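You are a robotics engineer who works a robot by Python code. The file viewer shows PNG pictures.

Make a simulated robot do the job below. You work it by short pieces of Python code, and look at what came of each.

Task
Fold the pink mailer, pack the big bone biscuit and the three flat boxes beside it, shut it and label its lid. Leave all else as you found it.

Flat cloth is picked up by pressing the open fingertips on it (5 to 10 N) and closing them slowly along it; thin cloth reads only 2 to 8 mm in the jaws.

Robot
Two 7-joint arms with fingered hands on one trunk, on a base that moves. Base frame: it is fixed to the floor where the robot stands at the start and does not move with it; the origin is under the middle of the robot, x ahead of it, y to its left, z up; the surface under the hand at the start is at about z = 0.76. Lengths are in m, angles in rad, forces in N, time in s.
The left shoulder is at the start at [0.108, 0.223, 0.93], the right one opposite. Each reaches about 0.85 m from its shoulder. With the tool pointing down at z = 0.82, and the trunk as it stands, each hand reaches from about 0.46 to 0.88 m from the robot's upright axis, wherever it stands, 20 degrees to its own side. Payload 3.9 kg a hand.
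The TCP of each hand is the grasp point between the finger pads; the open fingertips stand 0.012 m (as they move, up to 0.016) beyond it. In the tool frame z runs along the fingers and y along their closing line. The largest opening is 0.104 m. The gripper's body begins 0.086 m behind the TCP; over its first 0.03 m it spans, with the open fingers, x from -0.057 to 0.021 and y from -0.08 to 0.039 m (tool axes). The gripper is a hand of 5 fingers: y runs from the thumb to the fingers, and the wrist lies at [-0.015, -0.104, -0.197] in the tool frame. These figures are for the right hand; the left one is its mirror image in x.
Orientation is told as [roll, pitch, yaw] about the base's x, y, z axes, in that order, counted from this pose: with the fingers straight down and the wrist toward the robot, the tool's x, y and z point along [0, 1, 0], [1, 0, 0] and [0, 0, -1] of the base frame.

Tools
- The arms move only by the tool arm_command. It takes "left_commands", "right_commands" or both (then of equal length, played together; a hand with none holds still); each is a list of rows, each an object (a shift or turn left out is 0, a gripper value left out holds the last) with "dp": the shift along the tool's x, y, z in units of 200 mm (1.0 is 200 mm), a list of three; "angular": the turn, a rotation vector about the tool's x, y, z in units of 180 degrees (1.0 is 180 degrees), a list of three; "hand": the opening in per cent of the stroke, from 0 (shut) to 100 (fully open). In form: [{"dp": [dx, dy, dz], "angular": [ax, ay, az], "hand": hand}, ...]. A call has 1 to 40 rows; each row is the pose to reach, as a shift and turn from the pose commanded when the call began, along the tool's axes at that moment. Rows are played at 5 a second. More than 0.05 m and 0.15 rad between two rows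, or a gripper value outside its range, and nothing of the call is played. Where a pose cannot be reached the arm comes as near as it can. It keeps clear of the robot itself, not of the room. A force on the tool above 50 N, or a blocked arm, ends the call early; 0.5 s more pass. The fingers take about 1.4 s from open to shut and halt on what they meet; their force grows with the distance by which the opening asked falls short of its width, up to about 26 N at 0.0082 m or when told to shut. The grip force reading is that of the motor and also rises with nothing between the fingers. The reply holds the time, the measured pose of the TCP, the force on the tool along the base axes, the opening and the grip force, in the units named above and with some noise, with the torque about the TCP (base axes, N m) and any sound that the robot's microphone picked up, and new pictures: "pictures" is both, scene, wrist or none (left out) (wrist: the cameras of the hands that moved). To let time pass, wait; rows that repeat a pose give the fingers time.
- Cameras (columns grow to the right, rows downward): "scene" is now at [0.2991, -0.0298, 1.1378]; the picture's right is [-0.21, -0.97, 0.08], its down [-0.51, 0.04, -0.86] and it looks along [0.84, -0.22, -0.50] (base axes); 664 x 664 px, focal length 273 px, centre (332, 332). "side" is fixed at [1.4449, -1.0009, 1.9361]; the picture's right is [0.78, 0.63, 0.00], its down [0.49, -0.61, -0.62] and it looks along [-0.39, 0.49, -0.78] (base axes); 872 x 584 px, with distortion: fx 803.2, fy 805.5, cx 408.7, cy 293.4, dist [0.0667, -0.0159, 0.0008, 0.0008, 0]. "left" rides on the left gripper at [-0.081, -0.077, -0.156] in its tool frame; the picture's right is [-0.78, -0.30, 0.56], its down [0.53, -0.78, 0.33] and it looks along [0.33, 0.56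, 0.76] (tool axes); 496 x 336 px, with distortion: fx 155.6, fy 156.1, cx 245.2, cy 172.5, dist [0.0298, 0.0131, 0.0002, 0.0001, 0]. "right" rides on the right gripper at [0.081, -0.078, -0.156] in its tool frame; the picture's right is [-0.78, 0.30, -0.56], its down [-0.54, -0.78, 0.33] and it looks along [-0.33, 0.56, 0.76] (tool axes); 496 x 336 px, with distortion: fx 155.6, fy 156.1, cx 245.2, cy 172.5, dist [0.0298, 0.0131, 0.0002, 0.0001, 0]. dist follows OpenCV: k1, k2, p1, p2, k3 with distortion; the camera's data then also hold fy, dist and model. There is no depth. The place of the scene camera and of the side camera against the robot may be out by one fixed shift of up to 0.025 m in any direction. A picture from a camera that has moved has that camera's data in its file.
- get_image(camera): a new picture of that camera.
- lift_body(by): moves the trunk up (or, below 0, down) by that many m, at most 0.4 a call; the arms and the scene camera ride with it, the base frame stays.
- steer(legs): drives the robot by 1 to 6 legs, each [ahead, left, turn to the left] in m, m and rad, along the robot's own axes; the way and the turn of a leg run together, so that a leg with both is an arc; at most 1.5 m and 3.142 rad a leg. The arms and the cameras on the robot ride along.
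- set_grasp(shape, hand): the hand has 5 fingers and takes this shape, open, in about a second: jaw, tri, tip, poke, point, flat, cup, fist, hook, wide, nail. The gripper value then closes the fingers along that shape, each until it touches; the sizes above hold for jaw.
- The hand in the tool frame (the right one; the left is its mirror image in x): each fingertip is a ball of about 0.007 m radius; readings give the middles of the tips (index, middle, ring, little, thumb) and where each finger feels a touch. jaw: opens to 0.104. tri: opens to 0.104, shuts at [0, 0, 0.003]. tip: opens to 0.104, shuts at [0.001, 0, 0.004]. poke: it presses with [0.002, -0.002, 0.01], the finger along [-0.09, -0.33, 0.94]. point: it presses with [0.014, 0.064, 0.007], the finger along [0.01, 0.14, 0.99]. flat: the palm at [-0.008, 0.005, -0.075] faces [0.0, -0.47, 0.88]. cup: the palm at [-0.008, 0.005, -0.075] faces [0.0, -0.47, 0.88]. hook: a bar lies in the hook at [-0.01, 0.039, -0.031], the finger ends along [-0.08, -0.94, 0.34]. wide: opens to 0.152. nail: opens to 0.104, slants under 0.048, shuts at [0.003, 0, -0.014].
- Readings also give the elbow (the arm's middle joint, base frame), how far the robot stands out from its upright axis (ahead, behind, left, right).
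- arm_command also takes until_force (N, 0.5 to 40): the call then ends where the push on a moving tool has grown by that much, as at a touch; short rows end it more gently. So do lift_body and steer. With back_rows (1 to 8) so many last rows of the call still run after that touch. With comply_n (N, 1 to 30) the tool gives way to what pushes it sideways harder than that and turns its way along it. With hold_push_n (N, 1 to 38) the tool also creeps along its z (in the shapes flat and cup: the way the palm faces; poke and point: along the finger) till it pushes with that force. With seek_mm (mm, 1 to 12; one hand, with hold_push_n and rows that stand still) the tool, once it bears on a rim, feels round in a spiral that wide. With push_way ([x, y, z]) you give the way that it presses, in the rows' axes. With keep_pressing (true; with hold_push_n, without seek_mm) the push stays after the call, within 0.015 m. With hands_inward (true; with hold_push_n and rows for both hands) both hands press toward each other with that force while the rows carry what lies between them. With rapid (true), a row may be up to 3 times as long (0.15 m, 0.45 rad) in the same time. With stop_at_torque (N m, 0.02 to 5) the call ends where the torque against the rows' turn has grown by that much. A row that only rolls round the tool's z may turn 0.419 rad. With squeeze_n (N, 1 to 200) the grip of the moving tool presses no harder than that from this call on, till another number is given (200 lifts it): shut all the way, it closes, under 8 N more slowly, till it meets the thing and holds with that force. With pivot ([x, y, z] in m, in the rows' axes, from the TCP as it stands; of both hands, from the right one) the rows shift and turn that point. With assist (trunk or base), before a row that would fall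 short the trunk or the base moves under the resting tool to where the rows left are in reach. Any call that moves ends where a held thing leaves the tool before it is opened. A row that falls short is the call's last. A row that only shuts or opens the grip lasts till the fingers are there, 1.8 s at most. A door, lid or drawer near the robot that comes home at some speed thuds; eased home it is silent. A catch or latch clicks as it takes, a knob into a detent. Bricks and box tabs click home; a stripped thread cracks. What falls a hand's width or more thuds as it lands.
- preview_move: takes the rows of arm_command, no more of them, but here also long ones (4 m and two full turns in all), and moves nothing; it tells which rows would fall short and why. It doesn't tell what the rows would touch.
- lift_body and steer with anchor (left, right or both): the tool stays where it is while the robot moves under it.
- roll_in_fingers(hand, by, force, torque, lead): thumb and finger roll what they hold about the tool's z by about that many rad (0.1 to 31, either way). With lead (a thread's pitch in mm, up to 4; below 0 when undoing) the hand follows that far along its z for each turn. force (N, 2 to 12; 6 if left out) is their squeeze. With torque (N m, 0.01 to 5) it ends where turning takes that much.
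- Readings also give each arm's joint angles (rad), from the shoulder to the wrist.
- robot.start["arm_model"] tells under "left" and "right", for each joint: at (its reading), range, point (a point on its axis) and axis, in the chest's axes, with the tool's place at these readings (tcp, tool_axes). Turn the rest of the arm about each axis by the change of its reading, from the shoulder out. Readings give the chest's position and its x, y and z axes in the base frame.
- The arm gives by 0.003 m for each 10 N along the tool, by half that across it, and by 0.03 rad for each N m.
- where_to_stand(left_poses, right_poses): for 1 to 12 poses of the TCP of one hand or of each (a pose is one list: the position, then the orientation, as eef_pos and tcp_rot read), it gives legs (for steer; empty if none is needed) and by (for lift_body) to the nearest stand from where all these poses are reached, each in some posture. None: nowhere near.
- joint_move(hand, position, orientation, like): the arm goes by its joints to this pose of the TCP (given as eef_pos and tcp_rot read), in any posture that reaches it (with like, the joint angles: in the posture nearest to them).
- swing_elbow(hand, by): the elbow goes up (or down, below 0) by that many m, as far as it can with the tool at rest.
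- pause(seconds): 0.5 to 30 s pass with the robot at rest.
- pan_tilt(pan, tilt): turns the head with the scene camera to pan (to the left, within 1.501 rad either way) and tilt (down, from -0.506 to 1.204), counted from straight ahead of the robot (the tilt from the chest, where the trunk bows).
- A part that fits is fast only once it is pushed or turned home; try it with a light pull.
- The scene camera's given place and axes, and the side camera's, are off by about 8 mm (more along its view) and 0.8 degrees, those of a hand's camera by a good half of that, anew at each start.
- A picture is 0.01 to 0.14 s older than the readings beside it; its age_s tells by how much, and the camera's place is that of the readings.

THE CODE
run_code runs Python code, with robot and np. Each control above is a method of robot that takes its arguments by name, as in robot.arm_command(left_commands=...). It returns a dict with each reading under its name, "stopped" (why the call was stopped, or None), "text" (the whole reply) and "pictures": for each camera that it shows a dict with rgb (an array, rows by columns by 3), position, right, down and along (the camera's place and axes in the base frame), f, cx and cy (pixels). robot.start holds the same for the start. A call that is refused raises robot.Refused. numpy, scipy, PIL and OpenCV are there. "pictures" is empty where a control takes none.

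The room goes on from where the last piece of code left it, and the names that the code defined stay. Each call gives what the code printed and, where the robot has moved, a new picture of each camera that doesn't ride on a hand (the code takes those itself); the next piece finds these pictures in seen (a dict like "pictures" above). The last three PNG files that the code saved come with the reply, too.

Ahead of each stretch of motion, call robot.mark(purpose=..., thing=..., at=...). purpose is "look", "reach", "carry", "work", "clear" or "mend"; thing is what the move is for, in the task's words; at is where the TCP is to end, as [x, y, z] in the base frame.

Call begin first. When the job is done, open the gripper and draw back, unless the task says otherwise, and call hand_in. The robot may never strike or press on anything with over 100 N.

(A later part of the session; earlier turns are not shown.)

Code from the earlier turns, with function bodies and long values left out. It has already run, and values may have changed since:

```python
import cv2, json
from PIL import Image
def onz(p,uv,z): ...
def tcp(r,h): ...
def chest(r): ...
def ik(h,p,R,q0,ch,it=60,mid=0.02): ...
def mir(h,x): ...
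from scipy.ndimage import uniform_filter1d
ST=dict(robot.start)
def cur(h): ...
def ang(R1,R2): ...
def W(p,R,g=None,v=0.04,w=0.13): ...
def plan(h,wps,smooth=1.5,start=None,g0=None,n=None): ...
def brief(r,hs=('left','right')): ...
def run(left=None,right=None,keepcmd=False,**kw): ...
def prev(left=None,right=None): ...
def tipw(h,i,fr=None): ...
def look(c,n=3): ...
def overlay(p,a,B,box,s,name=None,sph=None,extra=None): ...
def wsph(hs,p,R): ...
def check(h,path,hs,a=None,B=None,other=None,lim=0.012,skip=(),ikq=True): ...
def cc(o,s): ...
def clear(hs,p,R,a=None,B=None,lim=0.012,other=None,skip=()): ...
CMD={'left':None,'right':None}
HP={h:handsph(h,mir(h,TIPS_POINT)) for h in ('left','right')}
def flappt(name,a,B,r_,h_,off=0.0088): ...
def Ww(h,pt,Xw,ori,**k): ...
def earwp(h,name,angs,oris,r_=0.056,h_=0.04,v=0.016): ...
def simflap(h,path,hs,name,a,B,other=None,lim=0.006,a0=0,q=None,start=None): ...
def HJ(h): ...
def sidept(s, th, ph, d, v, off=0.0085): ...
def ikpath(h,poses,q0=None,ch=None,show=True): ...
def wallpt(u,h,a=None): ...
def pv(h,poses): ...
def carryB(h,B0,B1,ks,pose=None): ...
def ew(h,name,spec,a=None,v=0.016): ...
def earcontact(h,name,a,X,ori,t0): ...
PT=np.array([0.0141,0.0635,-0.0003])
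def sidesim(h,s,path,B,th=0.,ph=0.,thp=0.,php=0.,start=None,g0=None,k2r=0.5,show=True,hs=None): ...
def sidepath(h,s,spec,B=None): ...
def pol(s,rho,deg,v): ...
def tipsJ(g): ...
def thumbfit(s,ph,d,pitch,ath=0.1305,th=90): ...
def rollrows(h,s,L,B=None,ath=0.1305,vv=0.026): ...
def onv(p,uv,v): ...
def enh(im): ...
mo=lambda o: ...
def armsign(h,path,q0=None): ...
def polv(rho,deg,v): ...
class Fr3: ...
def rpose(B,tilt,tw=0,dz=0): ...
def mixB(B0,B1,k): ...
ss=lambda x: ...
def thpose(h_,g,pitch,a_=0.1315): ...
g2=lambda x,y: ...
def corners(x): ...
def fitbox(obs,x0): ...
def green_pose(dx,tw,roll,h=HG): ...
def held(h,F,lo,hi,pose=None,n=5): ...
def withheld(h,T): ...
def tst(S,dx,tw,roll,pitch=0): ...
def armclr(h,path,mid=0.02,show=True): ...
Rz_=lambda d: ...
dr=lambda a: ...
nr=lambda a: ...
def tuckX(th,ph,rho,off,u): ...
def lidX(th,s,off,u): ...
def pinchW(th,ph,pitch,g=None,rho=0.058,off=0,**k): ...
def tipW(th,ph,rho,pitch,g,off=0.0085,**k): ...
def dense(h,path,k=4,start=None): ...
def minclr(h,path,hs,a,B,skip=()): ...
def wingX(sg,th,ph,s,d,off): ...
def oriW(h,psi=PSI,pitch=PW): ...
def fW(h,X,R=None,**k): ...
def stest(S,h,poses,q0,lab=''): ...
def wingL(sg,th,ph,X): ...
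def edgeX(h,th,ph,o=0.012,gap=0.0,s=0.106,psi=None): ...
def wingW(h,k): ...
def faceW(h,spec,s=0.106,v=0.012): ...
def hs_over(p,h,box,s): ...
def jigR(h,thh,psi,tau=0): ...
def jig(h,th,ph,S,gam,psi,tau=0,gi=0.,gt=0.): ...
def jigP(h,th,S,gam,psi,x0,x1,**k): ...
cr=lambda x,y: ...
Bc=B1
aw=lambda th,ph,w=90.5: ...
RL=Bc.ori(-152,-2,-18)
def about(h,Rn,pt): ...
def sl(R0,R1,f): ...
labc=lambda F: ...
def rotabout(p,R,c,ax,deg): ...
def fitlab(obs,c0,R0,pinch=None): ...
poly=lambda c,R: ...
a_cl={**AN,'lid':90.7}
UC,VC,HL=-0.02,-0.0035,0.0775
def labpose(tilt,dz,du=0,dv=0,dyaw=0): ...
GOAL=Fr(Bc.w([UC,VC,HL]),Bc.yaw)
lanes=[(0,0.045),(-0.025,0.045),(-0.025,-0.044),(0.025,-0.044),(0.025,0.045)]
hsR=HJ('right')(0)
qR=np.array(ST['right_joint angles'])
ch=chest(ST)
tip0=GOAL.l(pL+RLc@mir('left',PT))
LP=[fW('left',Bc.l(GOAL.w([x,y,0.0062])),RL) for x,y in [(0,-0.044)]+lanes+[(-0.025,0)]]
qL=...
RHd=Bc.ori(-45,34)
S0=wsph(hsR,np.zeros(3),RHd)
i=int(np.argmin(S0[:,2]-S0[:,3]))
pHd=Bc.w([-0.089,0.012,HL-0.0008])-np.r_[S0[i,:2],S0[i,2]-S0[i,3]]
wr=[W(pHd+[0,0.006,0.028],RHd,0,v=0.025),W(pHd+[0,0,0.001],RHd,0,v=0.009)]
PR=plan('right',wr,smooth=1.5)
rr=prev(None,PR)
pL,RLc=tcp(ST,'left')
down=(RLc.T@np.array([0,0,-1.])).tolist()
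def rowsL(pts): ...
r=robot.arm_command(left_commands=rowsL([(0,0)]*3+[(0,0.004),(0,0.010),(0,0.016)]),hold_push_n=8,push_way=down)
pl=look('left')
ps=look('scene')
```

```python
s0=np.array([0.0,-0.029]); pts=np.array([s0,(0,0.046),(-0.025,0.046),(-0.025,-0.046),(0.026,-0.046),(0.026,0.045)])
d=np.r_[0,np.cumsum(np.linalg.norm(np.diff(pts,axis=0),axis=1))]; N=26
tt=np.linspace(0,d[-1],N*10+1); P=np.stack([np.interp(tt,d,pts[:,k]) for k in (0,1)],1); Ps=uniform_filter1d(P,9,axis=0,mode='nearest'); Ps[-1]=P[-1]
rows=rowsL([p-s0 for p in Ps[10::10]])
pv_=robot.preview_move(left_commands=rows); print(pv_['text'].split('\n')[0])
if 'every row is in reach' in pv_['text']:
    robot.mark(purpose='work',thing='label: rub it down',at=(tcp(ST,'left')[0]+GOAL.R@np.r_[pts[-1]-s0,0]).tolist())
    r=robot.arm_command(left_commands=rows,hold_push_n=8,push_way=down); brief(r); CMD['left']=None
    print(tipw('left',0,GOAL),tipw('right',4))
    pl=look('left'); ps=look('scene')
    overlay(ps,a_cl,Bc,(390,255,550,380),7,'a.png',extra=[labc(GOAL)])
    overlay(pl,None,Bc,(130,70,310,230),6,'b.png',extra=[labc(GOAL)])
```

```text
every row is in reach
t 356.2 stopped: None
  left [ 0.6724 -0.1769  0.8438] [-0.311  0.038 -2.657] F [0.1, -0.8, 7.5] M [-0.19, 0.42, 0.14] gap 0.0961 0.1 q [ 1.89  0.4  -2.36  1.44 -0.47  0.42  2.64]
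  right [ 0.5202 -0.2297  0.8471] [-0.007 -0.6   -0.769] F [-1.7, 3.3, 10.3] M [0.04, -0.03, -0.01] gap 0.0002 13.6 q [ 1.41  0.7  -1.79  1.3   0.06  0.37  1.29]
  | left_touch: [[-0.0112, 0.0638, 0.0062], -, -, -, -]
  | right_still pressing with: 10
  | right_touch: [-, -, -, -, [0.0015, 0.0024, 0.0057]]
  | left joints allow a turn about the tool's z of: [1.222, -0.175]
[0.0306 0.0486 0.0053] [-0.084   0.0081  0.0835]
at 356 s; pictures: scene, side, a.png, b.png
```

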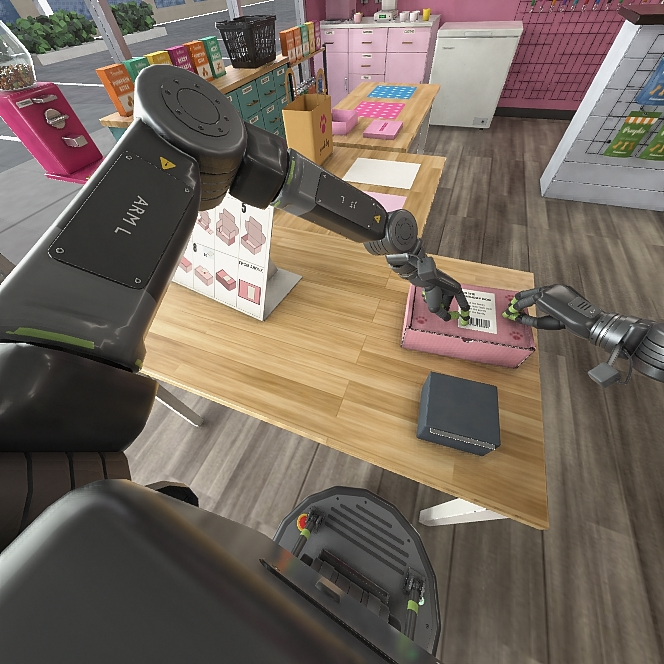

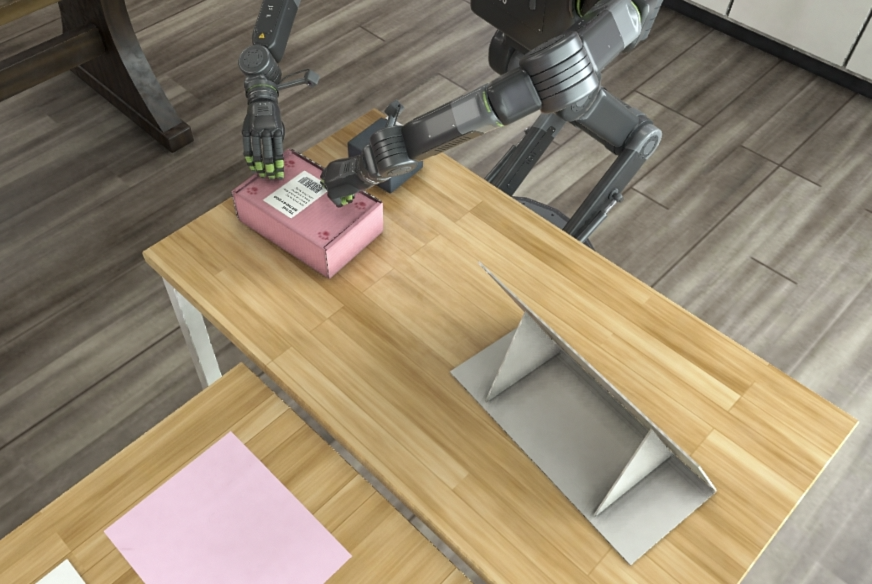

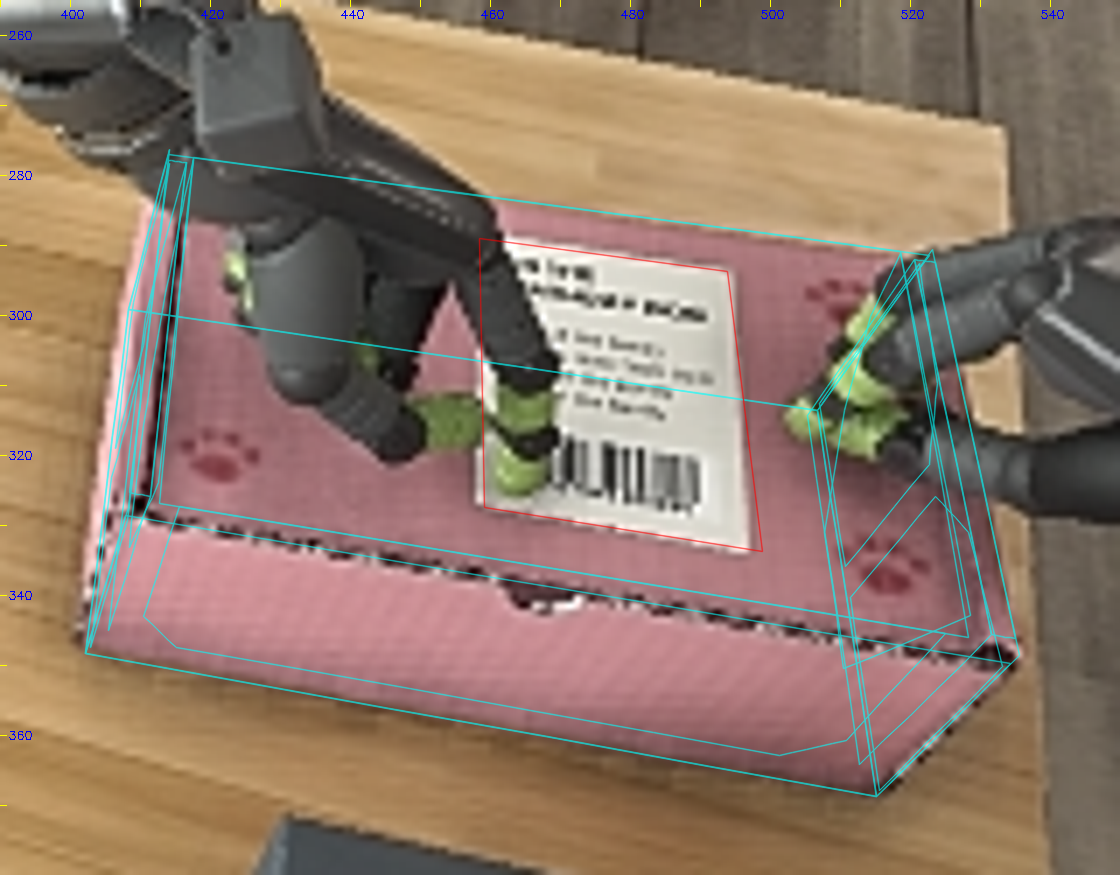

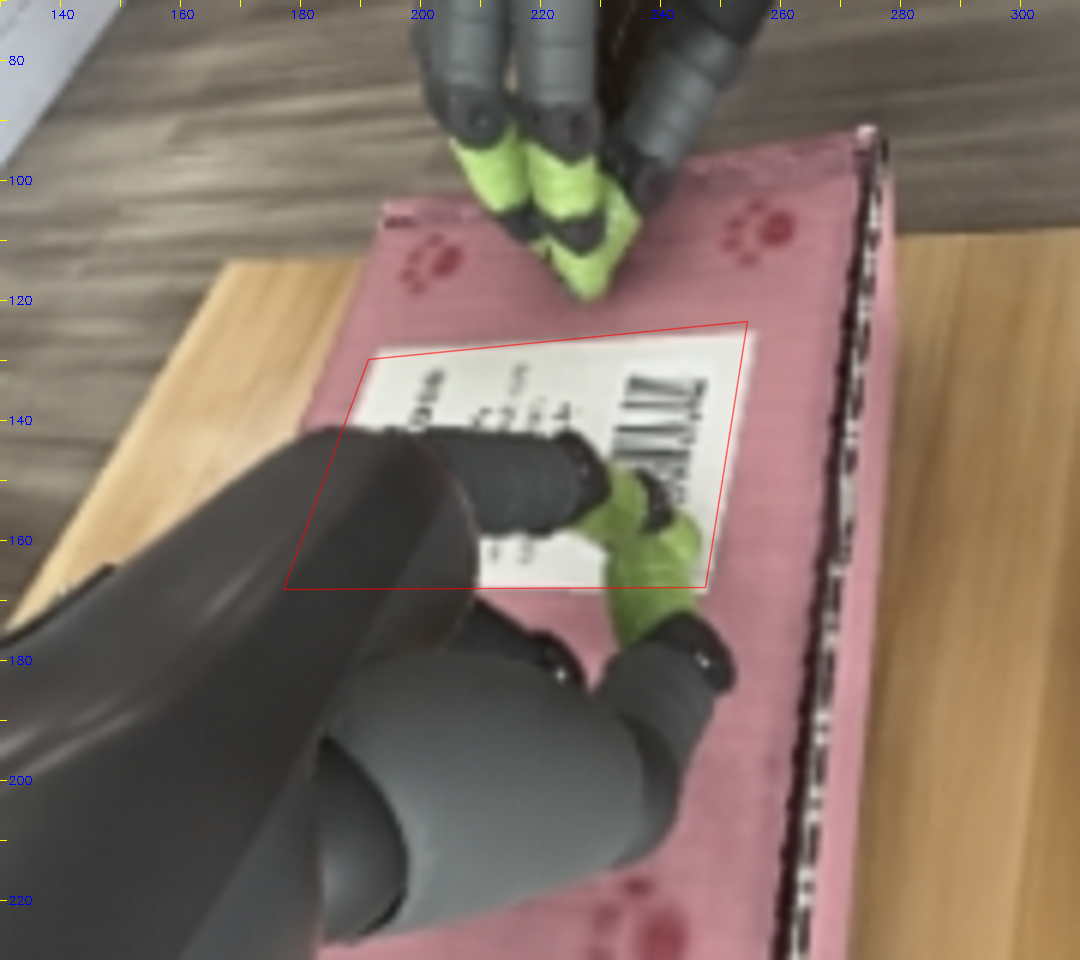

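```python
CMD['left']=None; CMD['right']=None
pL,RLc=cur('left'); pR,RRc=cur('right')
RLe=Bc.ori(-140,18,-10)
PL=plan('left',[W(pL+[0,0,0.03],RLc,v=0.015),W(pL+[0.12,0.05,0.11],RLe,v=0.035)],smooth=1.5)
PR=plan('right',[W(pR+[0,0,0.03],RRc,0,v=0.015),W(pR+[-0.09,0.06,0.11],RRc,100,v=0.035)],smooth=1.5,g0=0)
check('left',PL,HP['left'],a_cl,Bc,lim=0.008,skip=('label',)); check('right',PR,HJ('right'),a_cl,Bc,lim=0.008,skip=('label',))
rr=prev(PL,PR)
if 'every row is in reach' in rr['text']:
    robot.mark(purpose='clear',thing='pink mailer',at=PL[-1][0].tolist())
    r=run(PL,PR,keepcmd=True)
    if r['stopped'] is None:
        r=robot.set_grasp(shape='jaw',hand='left'); brief(r,['left'])
    pl=look('left'); ps=look('scene'); pd=look('side'); pr=look('right')
    overlay(ps,None,Bc,(390,255,550,380),7,'a.png')
    overlay(pd,None,Bc,(215,100,435,295),5,'b.png')
    Image.fromarray(np.hstack([cv2.resize(pl['rgb'],None,fx=1.6,fy=1.6),cv2.resize(pr['rgb'],None,fx=1.6,fy=1.6)]).astype(np.uint8)).save('c.png')
```

```text
left 0 {'lid': ('idx3', 4)}
    left 5 {'ik': (np.float64(0.006), np.float64(0.06))}
    left 6 {'ik': (np.float64(0.012), np.float64(0.11))}
    left 7 {'ik': (np.float64(0.014), np.float64(0.12))}
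    left 8 rows, end q [ 2.3   1.01 -2.55  2.07 -1.01  0.09  2.98] elbow [1.19 0.05 1.24]
    right 0 {'lid': ('th3', -3)}
    right 11 rows, end q [ 1.64  1.03 -1.82  1.52 -0.22  0.51  1.64] elbow [0.22 0.25 1.13]
11 rows: left hand would fall short: row 6, 7, 8, 9, 10, 11 (row 6: joint 3, 7 at its end (1 is at the shoulder); short by 0.023 m and 0.087 rad; another posture of the arm reaches the last pose; with assist the robot looks for a place from which the rows are in reach)
left fingertips at the last pose, as now bent (base frame): [[0.742, -0.155, 0.969], [0.822, -0.126, 1.002], [0.835, -0.137, 1.004], [0.844, -0.145, 1.005], [0.768, -0.133, 0.989]]
right fingertips at the last pose, as now bent (base frame): [[0.442, -0.173, 0.952], [0.427, -0.183, 0.952], [0.414, -0.194, 0.955], [0.4, -0.2, 0.965], [0.432, -0.173, 0.952]]
at 356 s; pictures: scene, side
```

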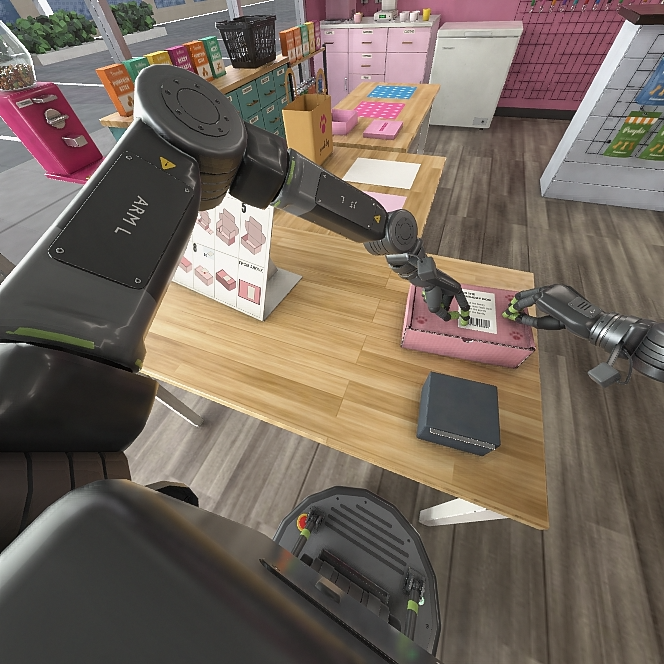

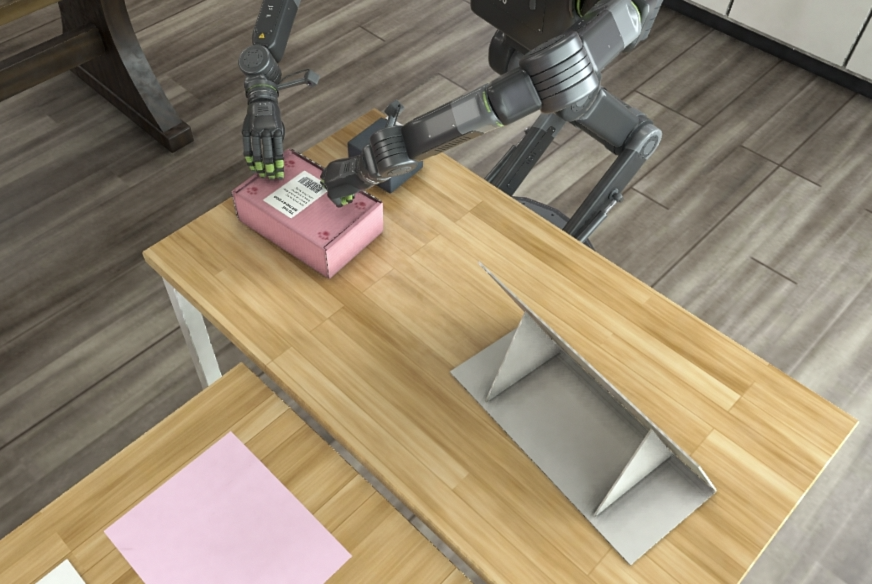

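```python
best=None
for dp,o in (([0.11,0.0,0.10],(-160,22,-5)),([0.10,0.0,0.10],(-165,25,0)),([0.08,-0.02,0.10],(-165,20,0)),([0.08,0.02,0.10],(-170,25,0))):
    PL=plan('left',[W(pL+[0,0,0.03],RLc,v=0.015),W(pL+dp,Bc.ori(*o),v=0.03)],smooth=1.5,n=len(PR))
    check('left',PL,HP['left'],a_cl,Bc,lim=0.008,skip=('label',))
    rr=prev(PL,PR)
    if 'every row is in reach' in rr['text']: best=PL; break
if best is not None:
    print('sign clearance', clear(HJ('left')(100),*PL[-1][:2],a_cl,Bc,0.06))
    robot.mark(purpose='clear',thing='pink mailer',at=PL[-1][0].tolist())
    r=run(PL,PR,keepcmd=True)
    if r['stopped'] is None:
        r=robot.set_grasp(shape='jaw',hand='left'); brief(r,['left'])
    pl=look('left'); ps=look('scene'); pd=look('side'); pr=look('right')
    overlay(ps,None,Bc,(390,255,550,380),7,'a.png')
    overlay(pd,None,Bc,(215,100,435,295),5,'b.png')
    Image.fromarray(np.hstack([cv2.resize(pl['rgb'],None,fx=1.6,fy=1.6),cv2.resize(pr['rgb'],None,fx=1.6,fy=1.6)]).astype(np.uint8)).save('c.png')
```

```text
left 0 {'lid': ('idx3', 2)}
    left 11 rows, end q [ 1.99  1.   -2.2   1.85 -0.58  0.29  2.24] elbow [1.18 0.03 1.19]
11 rows: every row is in reach
left fingertips at the last pose, as now bent (base frame): [[0.727, -0.185, 0.962], [0.812, -0.181, 0.991], [0.821, -0.195, 0.994], [0.828, -0.206, 0.996], [0.759, -0.17, 0.978]]
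right fingertips at the last pose, as now bent (base frame): [[0.442, -0.173, 0.952], [0.427, -0.183, 0.952], [0.414, -0.194, 0.955], [0.4, -0.2, 0.965], [0.432, -0.173, 0.952]]
sign clearance {}
t 359.7 stopped: None
  left [ 0.782  -0.1774  0.9406] [-0.096 -0.359 -2.755] F [-1.1, 0.7, -0.2] M [-0.01, -0.01, 0.02] gap 0.0961 0.1 q [ 2.02  0.99 -2.23  1.86 -0.6   0.3   2.26]
  right [ 0.4323 -0.172   0.9525] [-0.003 -0.594 -0.764] F [-0.3, 0.9, -0.1] M [0.01, -0.02, 0.02] gap 0.0964 0.1 q [ 1.76  1.01 -2.    1.54 -0.03  0.49  1.51]
  | left joints allow a turn about the tool's z of: [5.934, -0.175]
  | right joints allow a turn about the tool's z of: [4.014, -6.283]
t 360.6 stopped: None
  left [ 0.782  -0.1774  0.9404] [-0.096 -0.359 -2.755] F [0.4, 0.7, -1.1] M [-0.04, -0.02, -0.01] gap 0.0993 0.0 q [ 2.01  0.99 -2.23  1.85 -0.6   0.3   2.26]
at 361 s; pictures: scene, side, a.png, b.png, c.png
```

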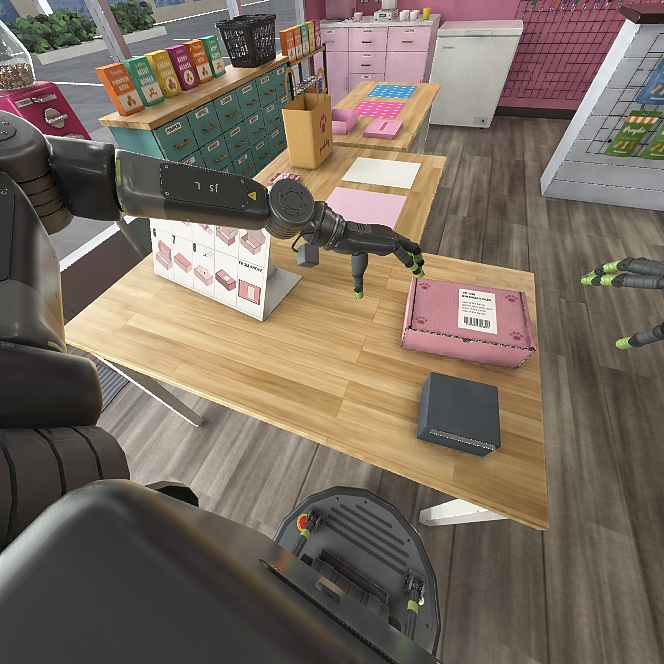

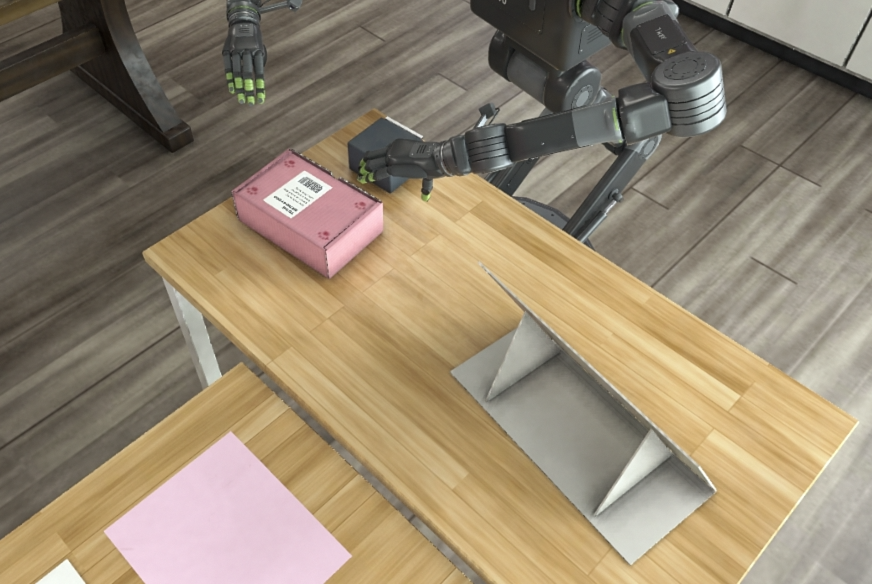

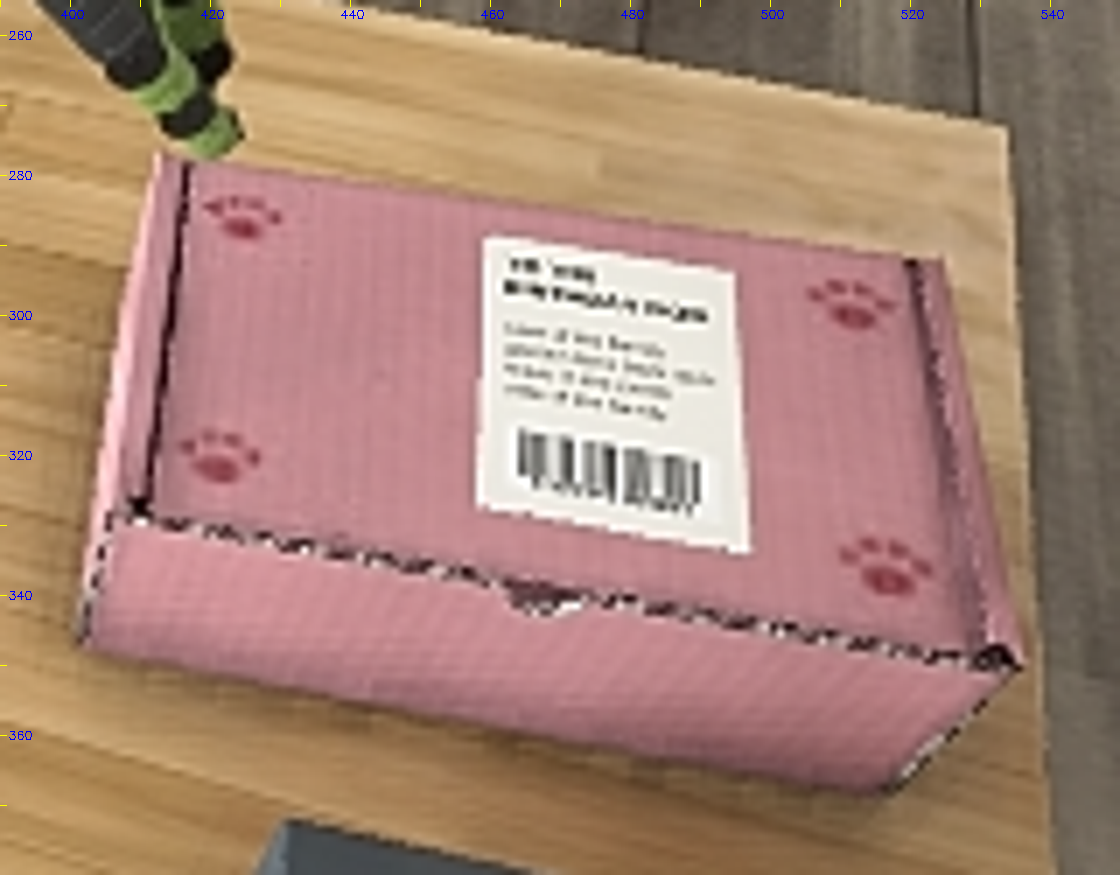

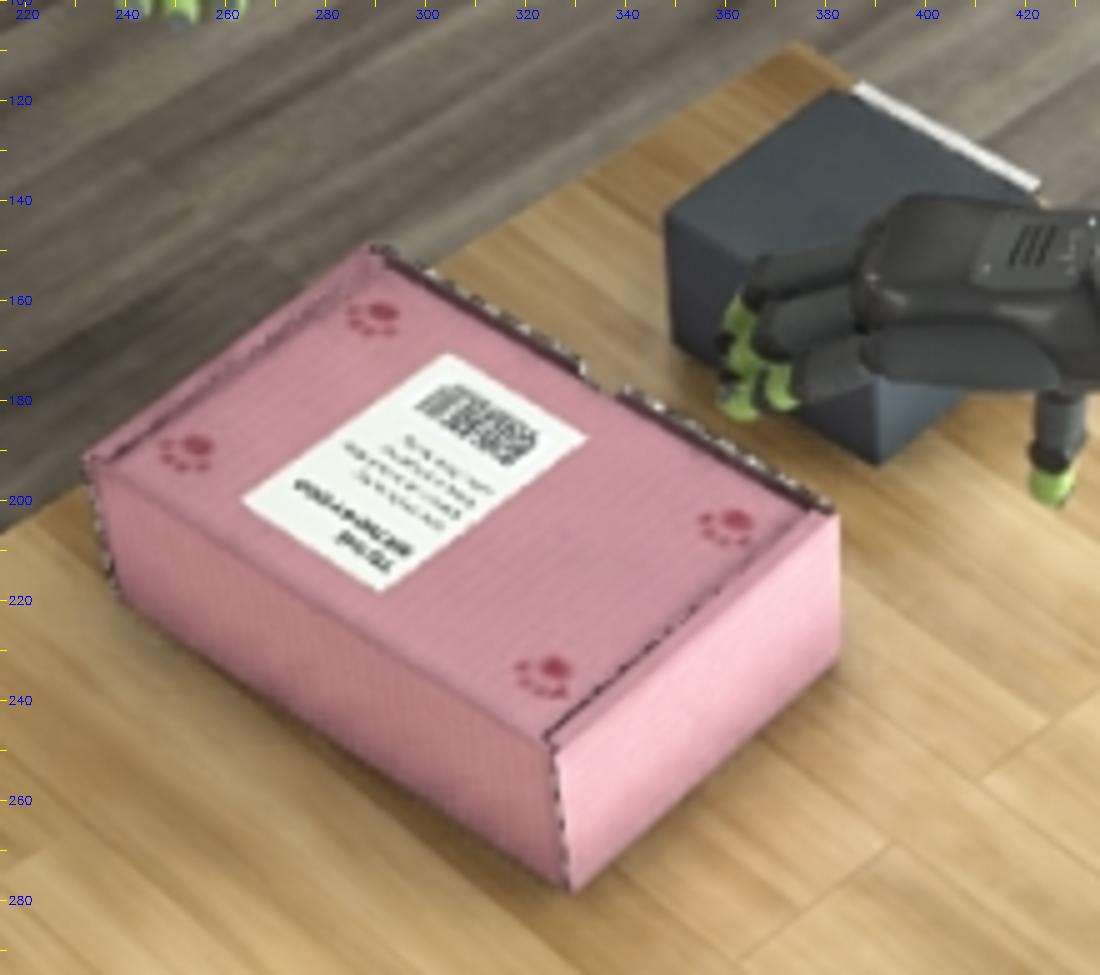

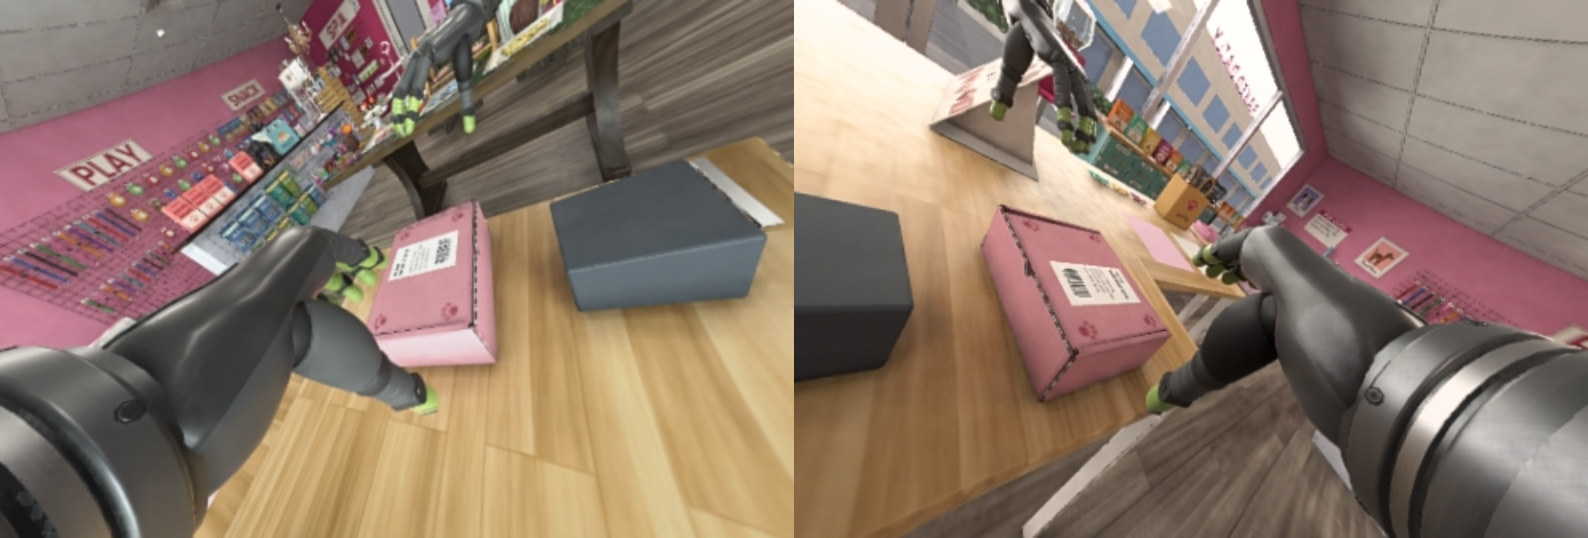

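```python
s0=robot.start['pictures'].get('side'); print(list(robot.start['pictures']))
pd=look('side')
if s0 is not None:
    A=s0['rgb'].astype(np.uint8); B=np.asarray(pd['rgb']).astype(np.uint8)
    Image.fromarray(np.vstack([A,B])).save('a.png')
    Image.fromarray(cv2.resize(cv2.addWeighted(A,0.5,B,0.5,0),None,fx=1.4,fy=1.4)).save('b.png')
c5=cc((215,100),5)
L=[Bc.l(onz(pd,c5(*uv),Bc.c[2]+HL)).ravel() for uv in ((241,500),(381,592),(590,438),(447,353))]
print(np.round(L,4),'centre',np.round(np.mean(L,0),4))
```

```text
['scene', 'right', 'left', 'side']
[[-0.0594 -0.0582  0.0775]
 [ 0.0167 -0.0608  0.0775]
 [ 0.0235  0.0512  0.0775]
 [-0.0534  0.0523  0.0775]] centre [-0.0181 -0.0039  0.0775]
at 363 s; pictures: a.png, b.png
```

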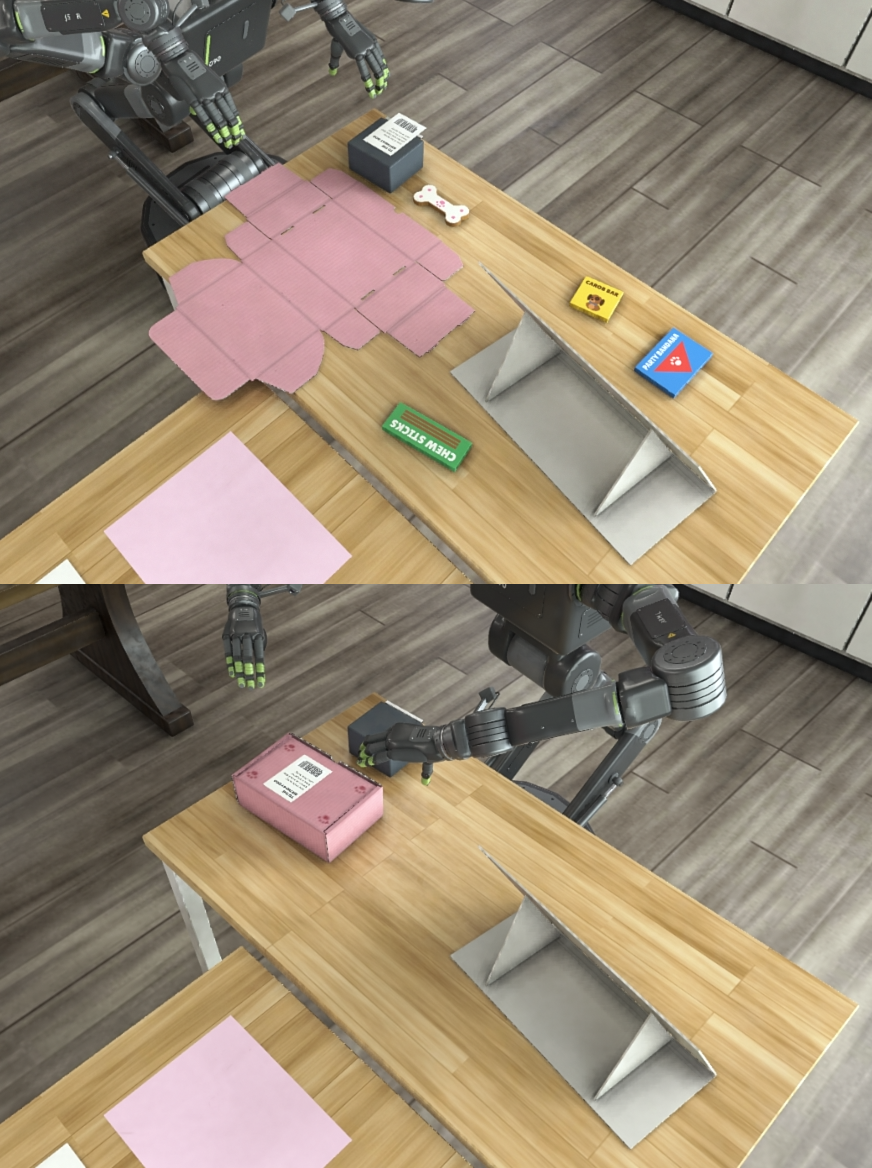

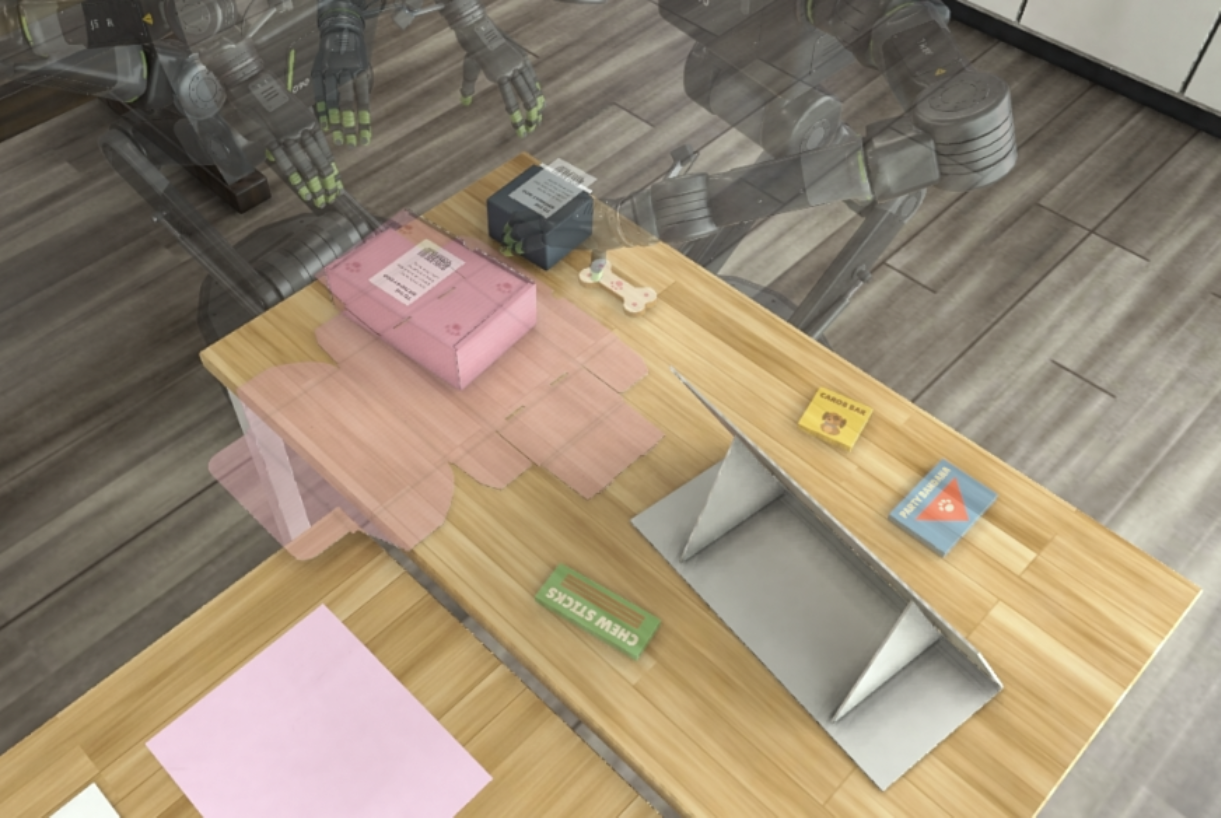

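Request:
hand_in()

```text
Handed in.
```

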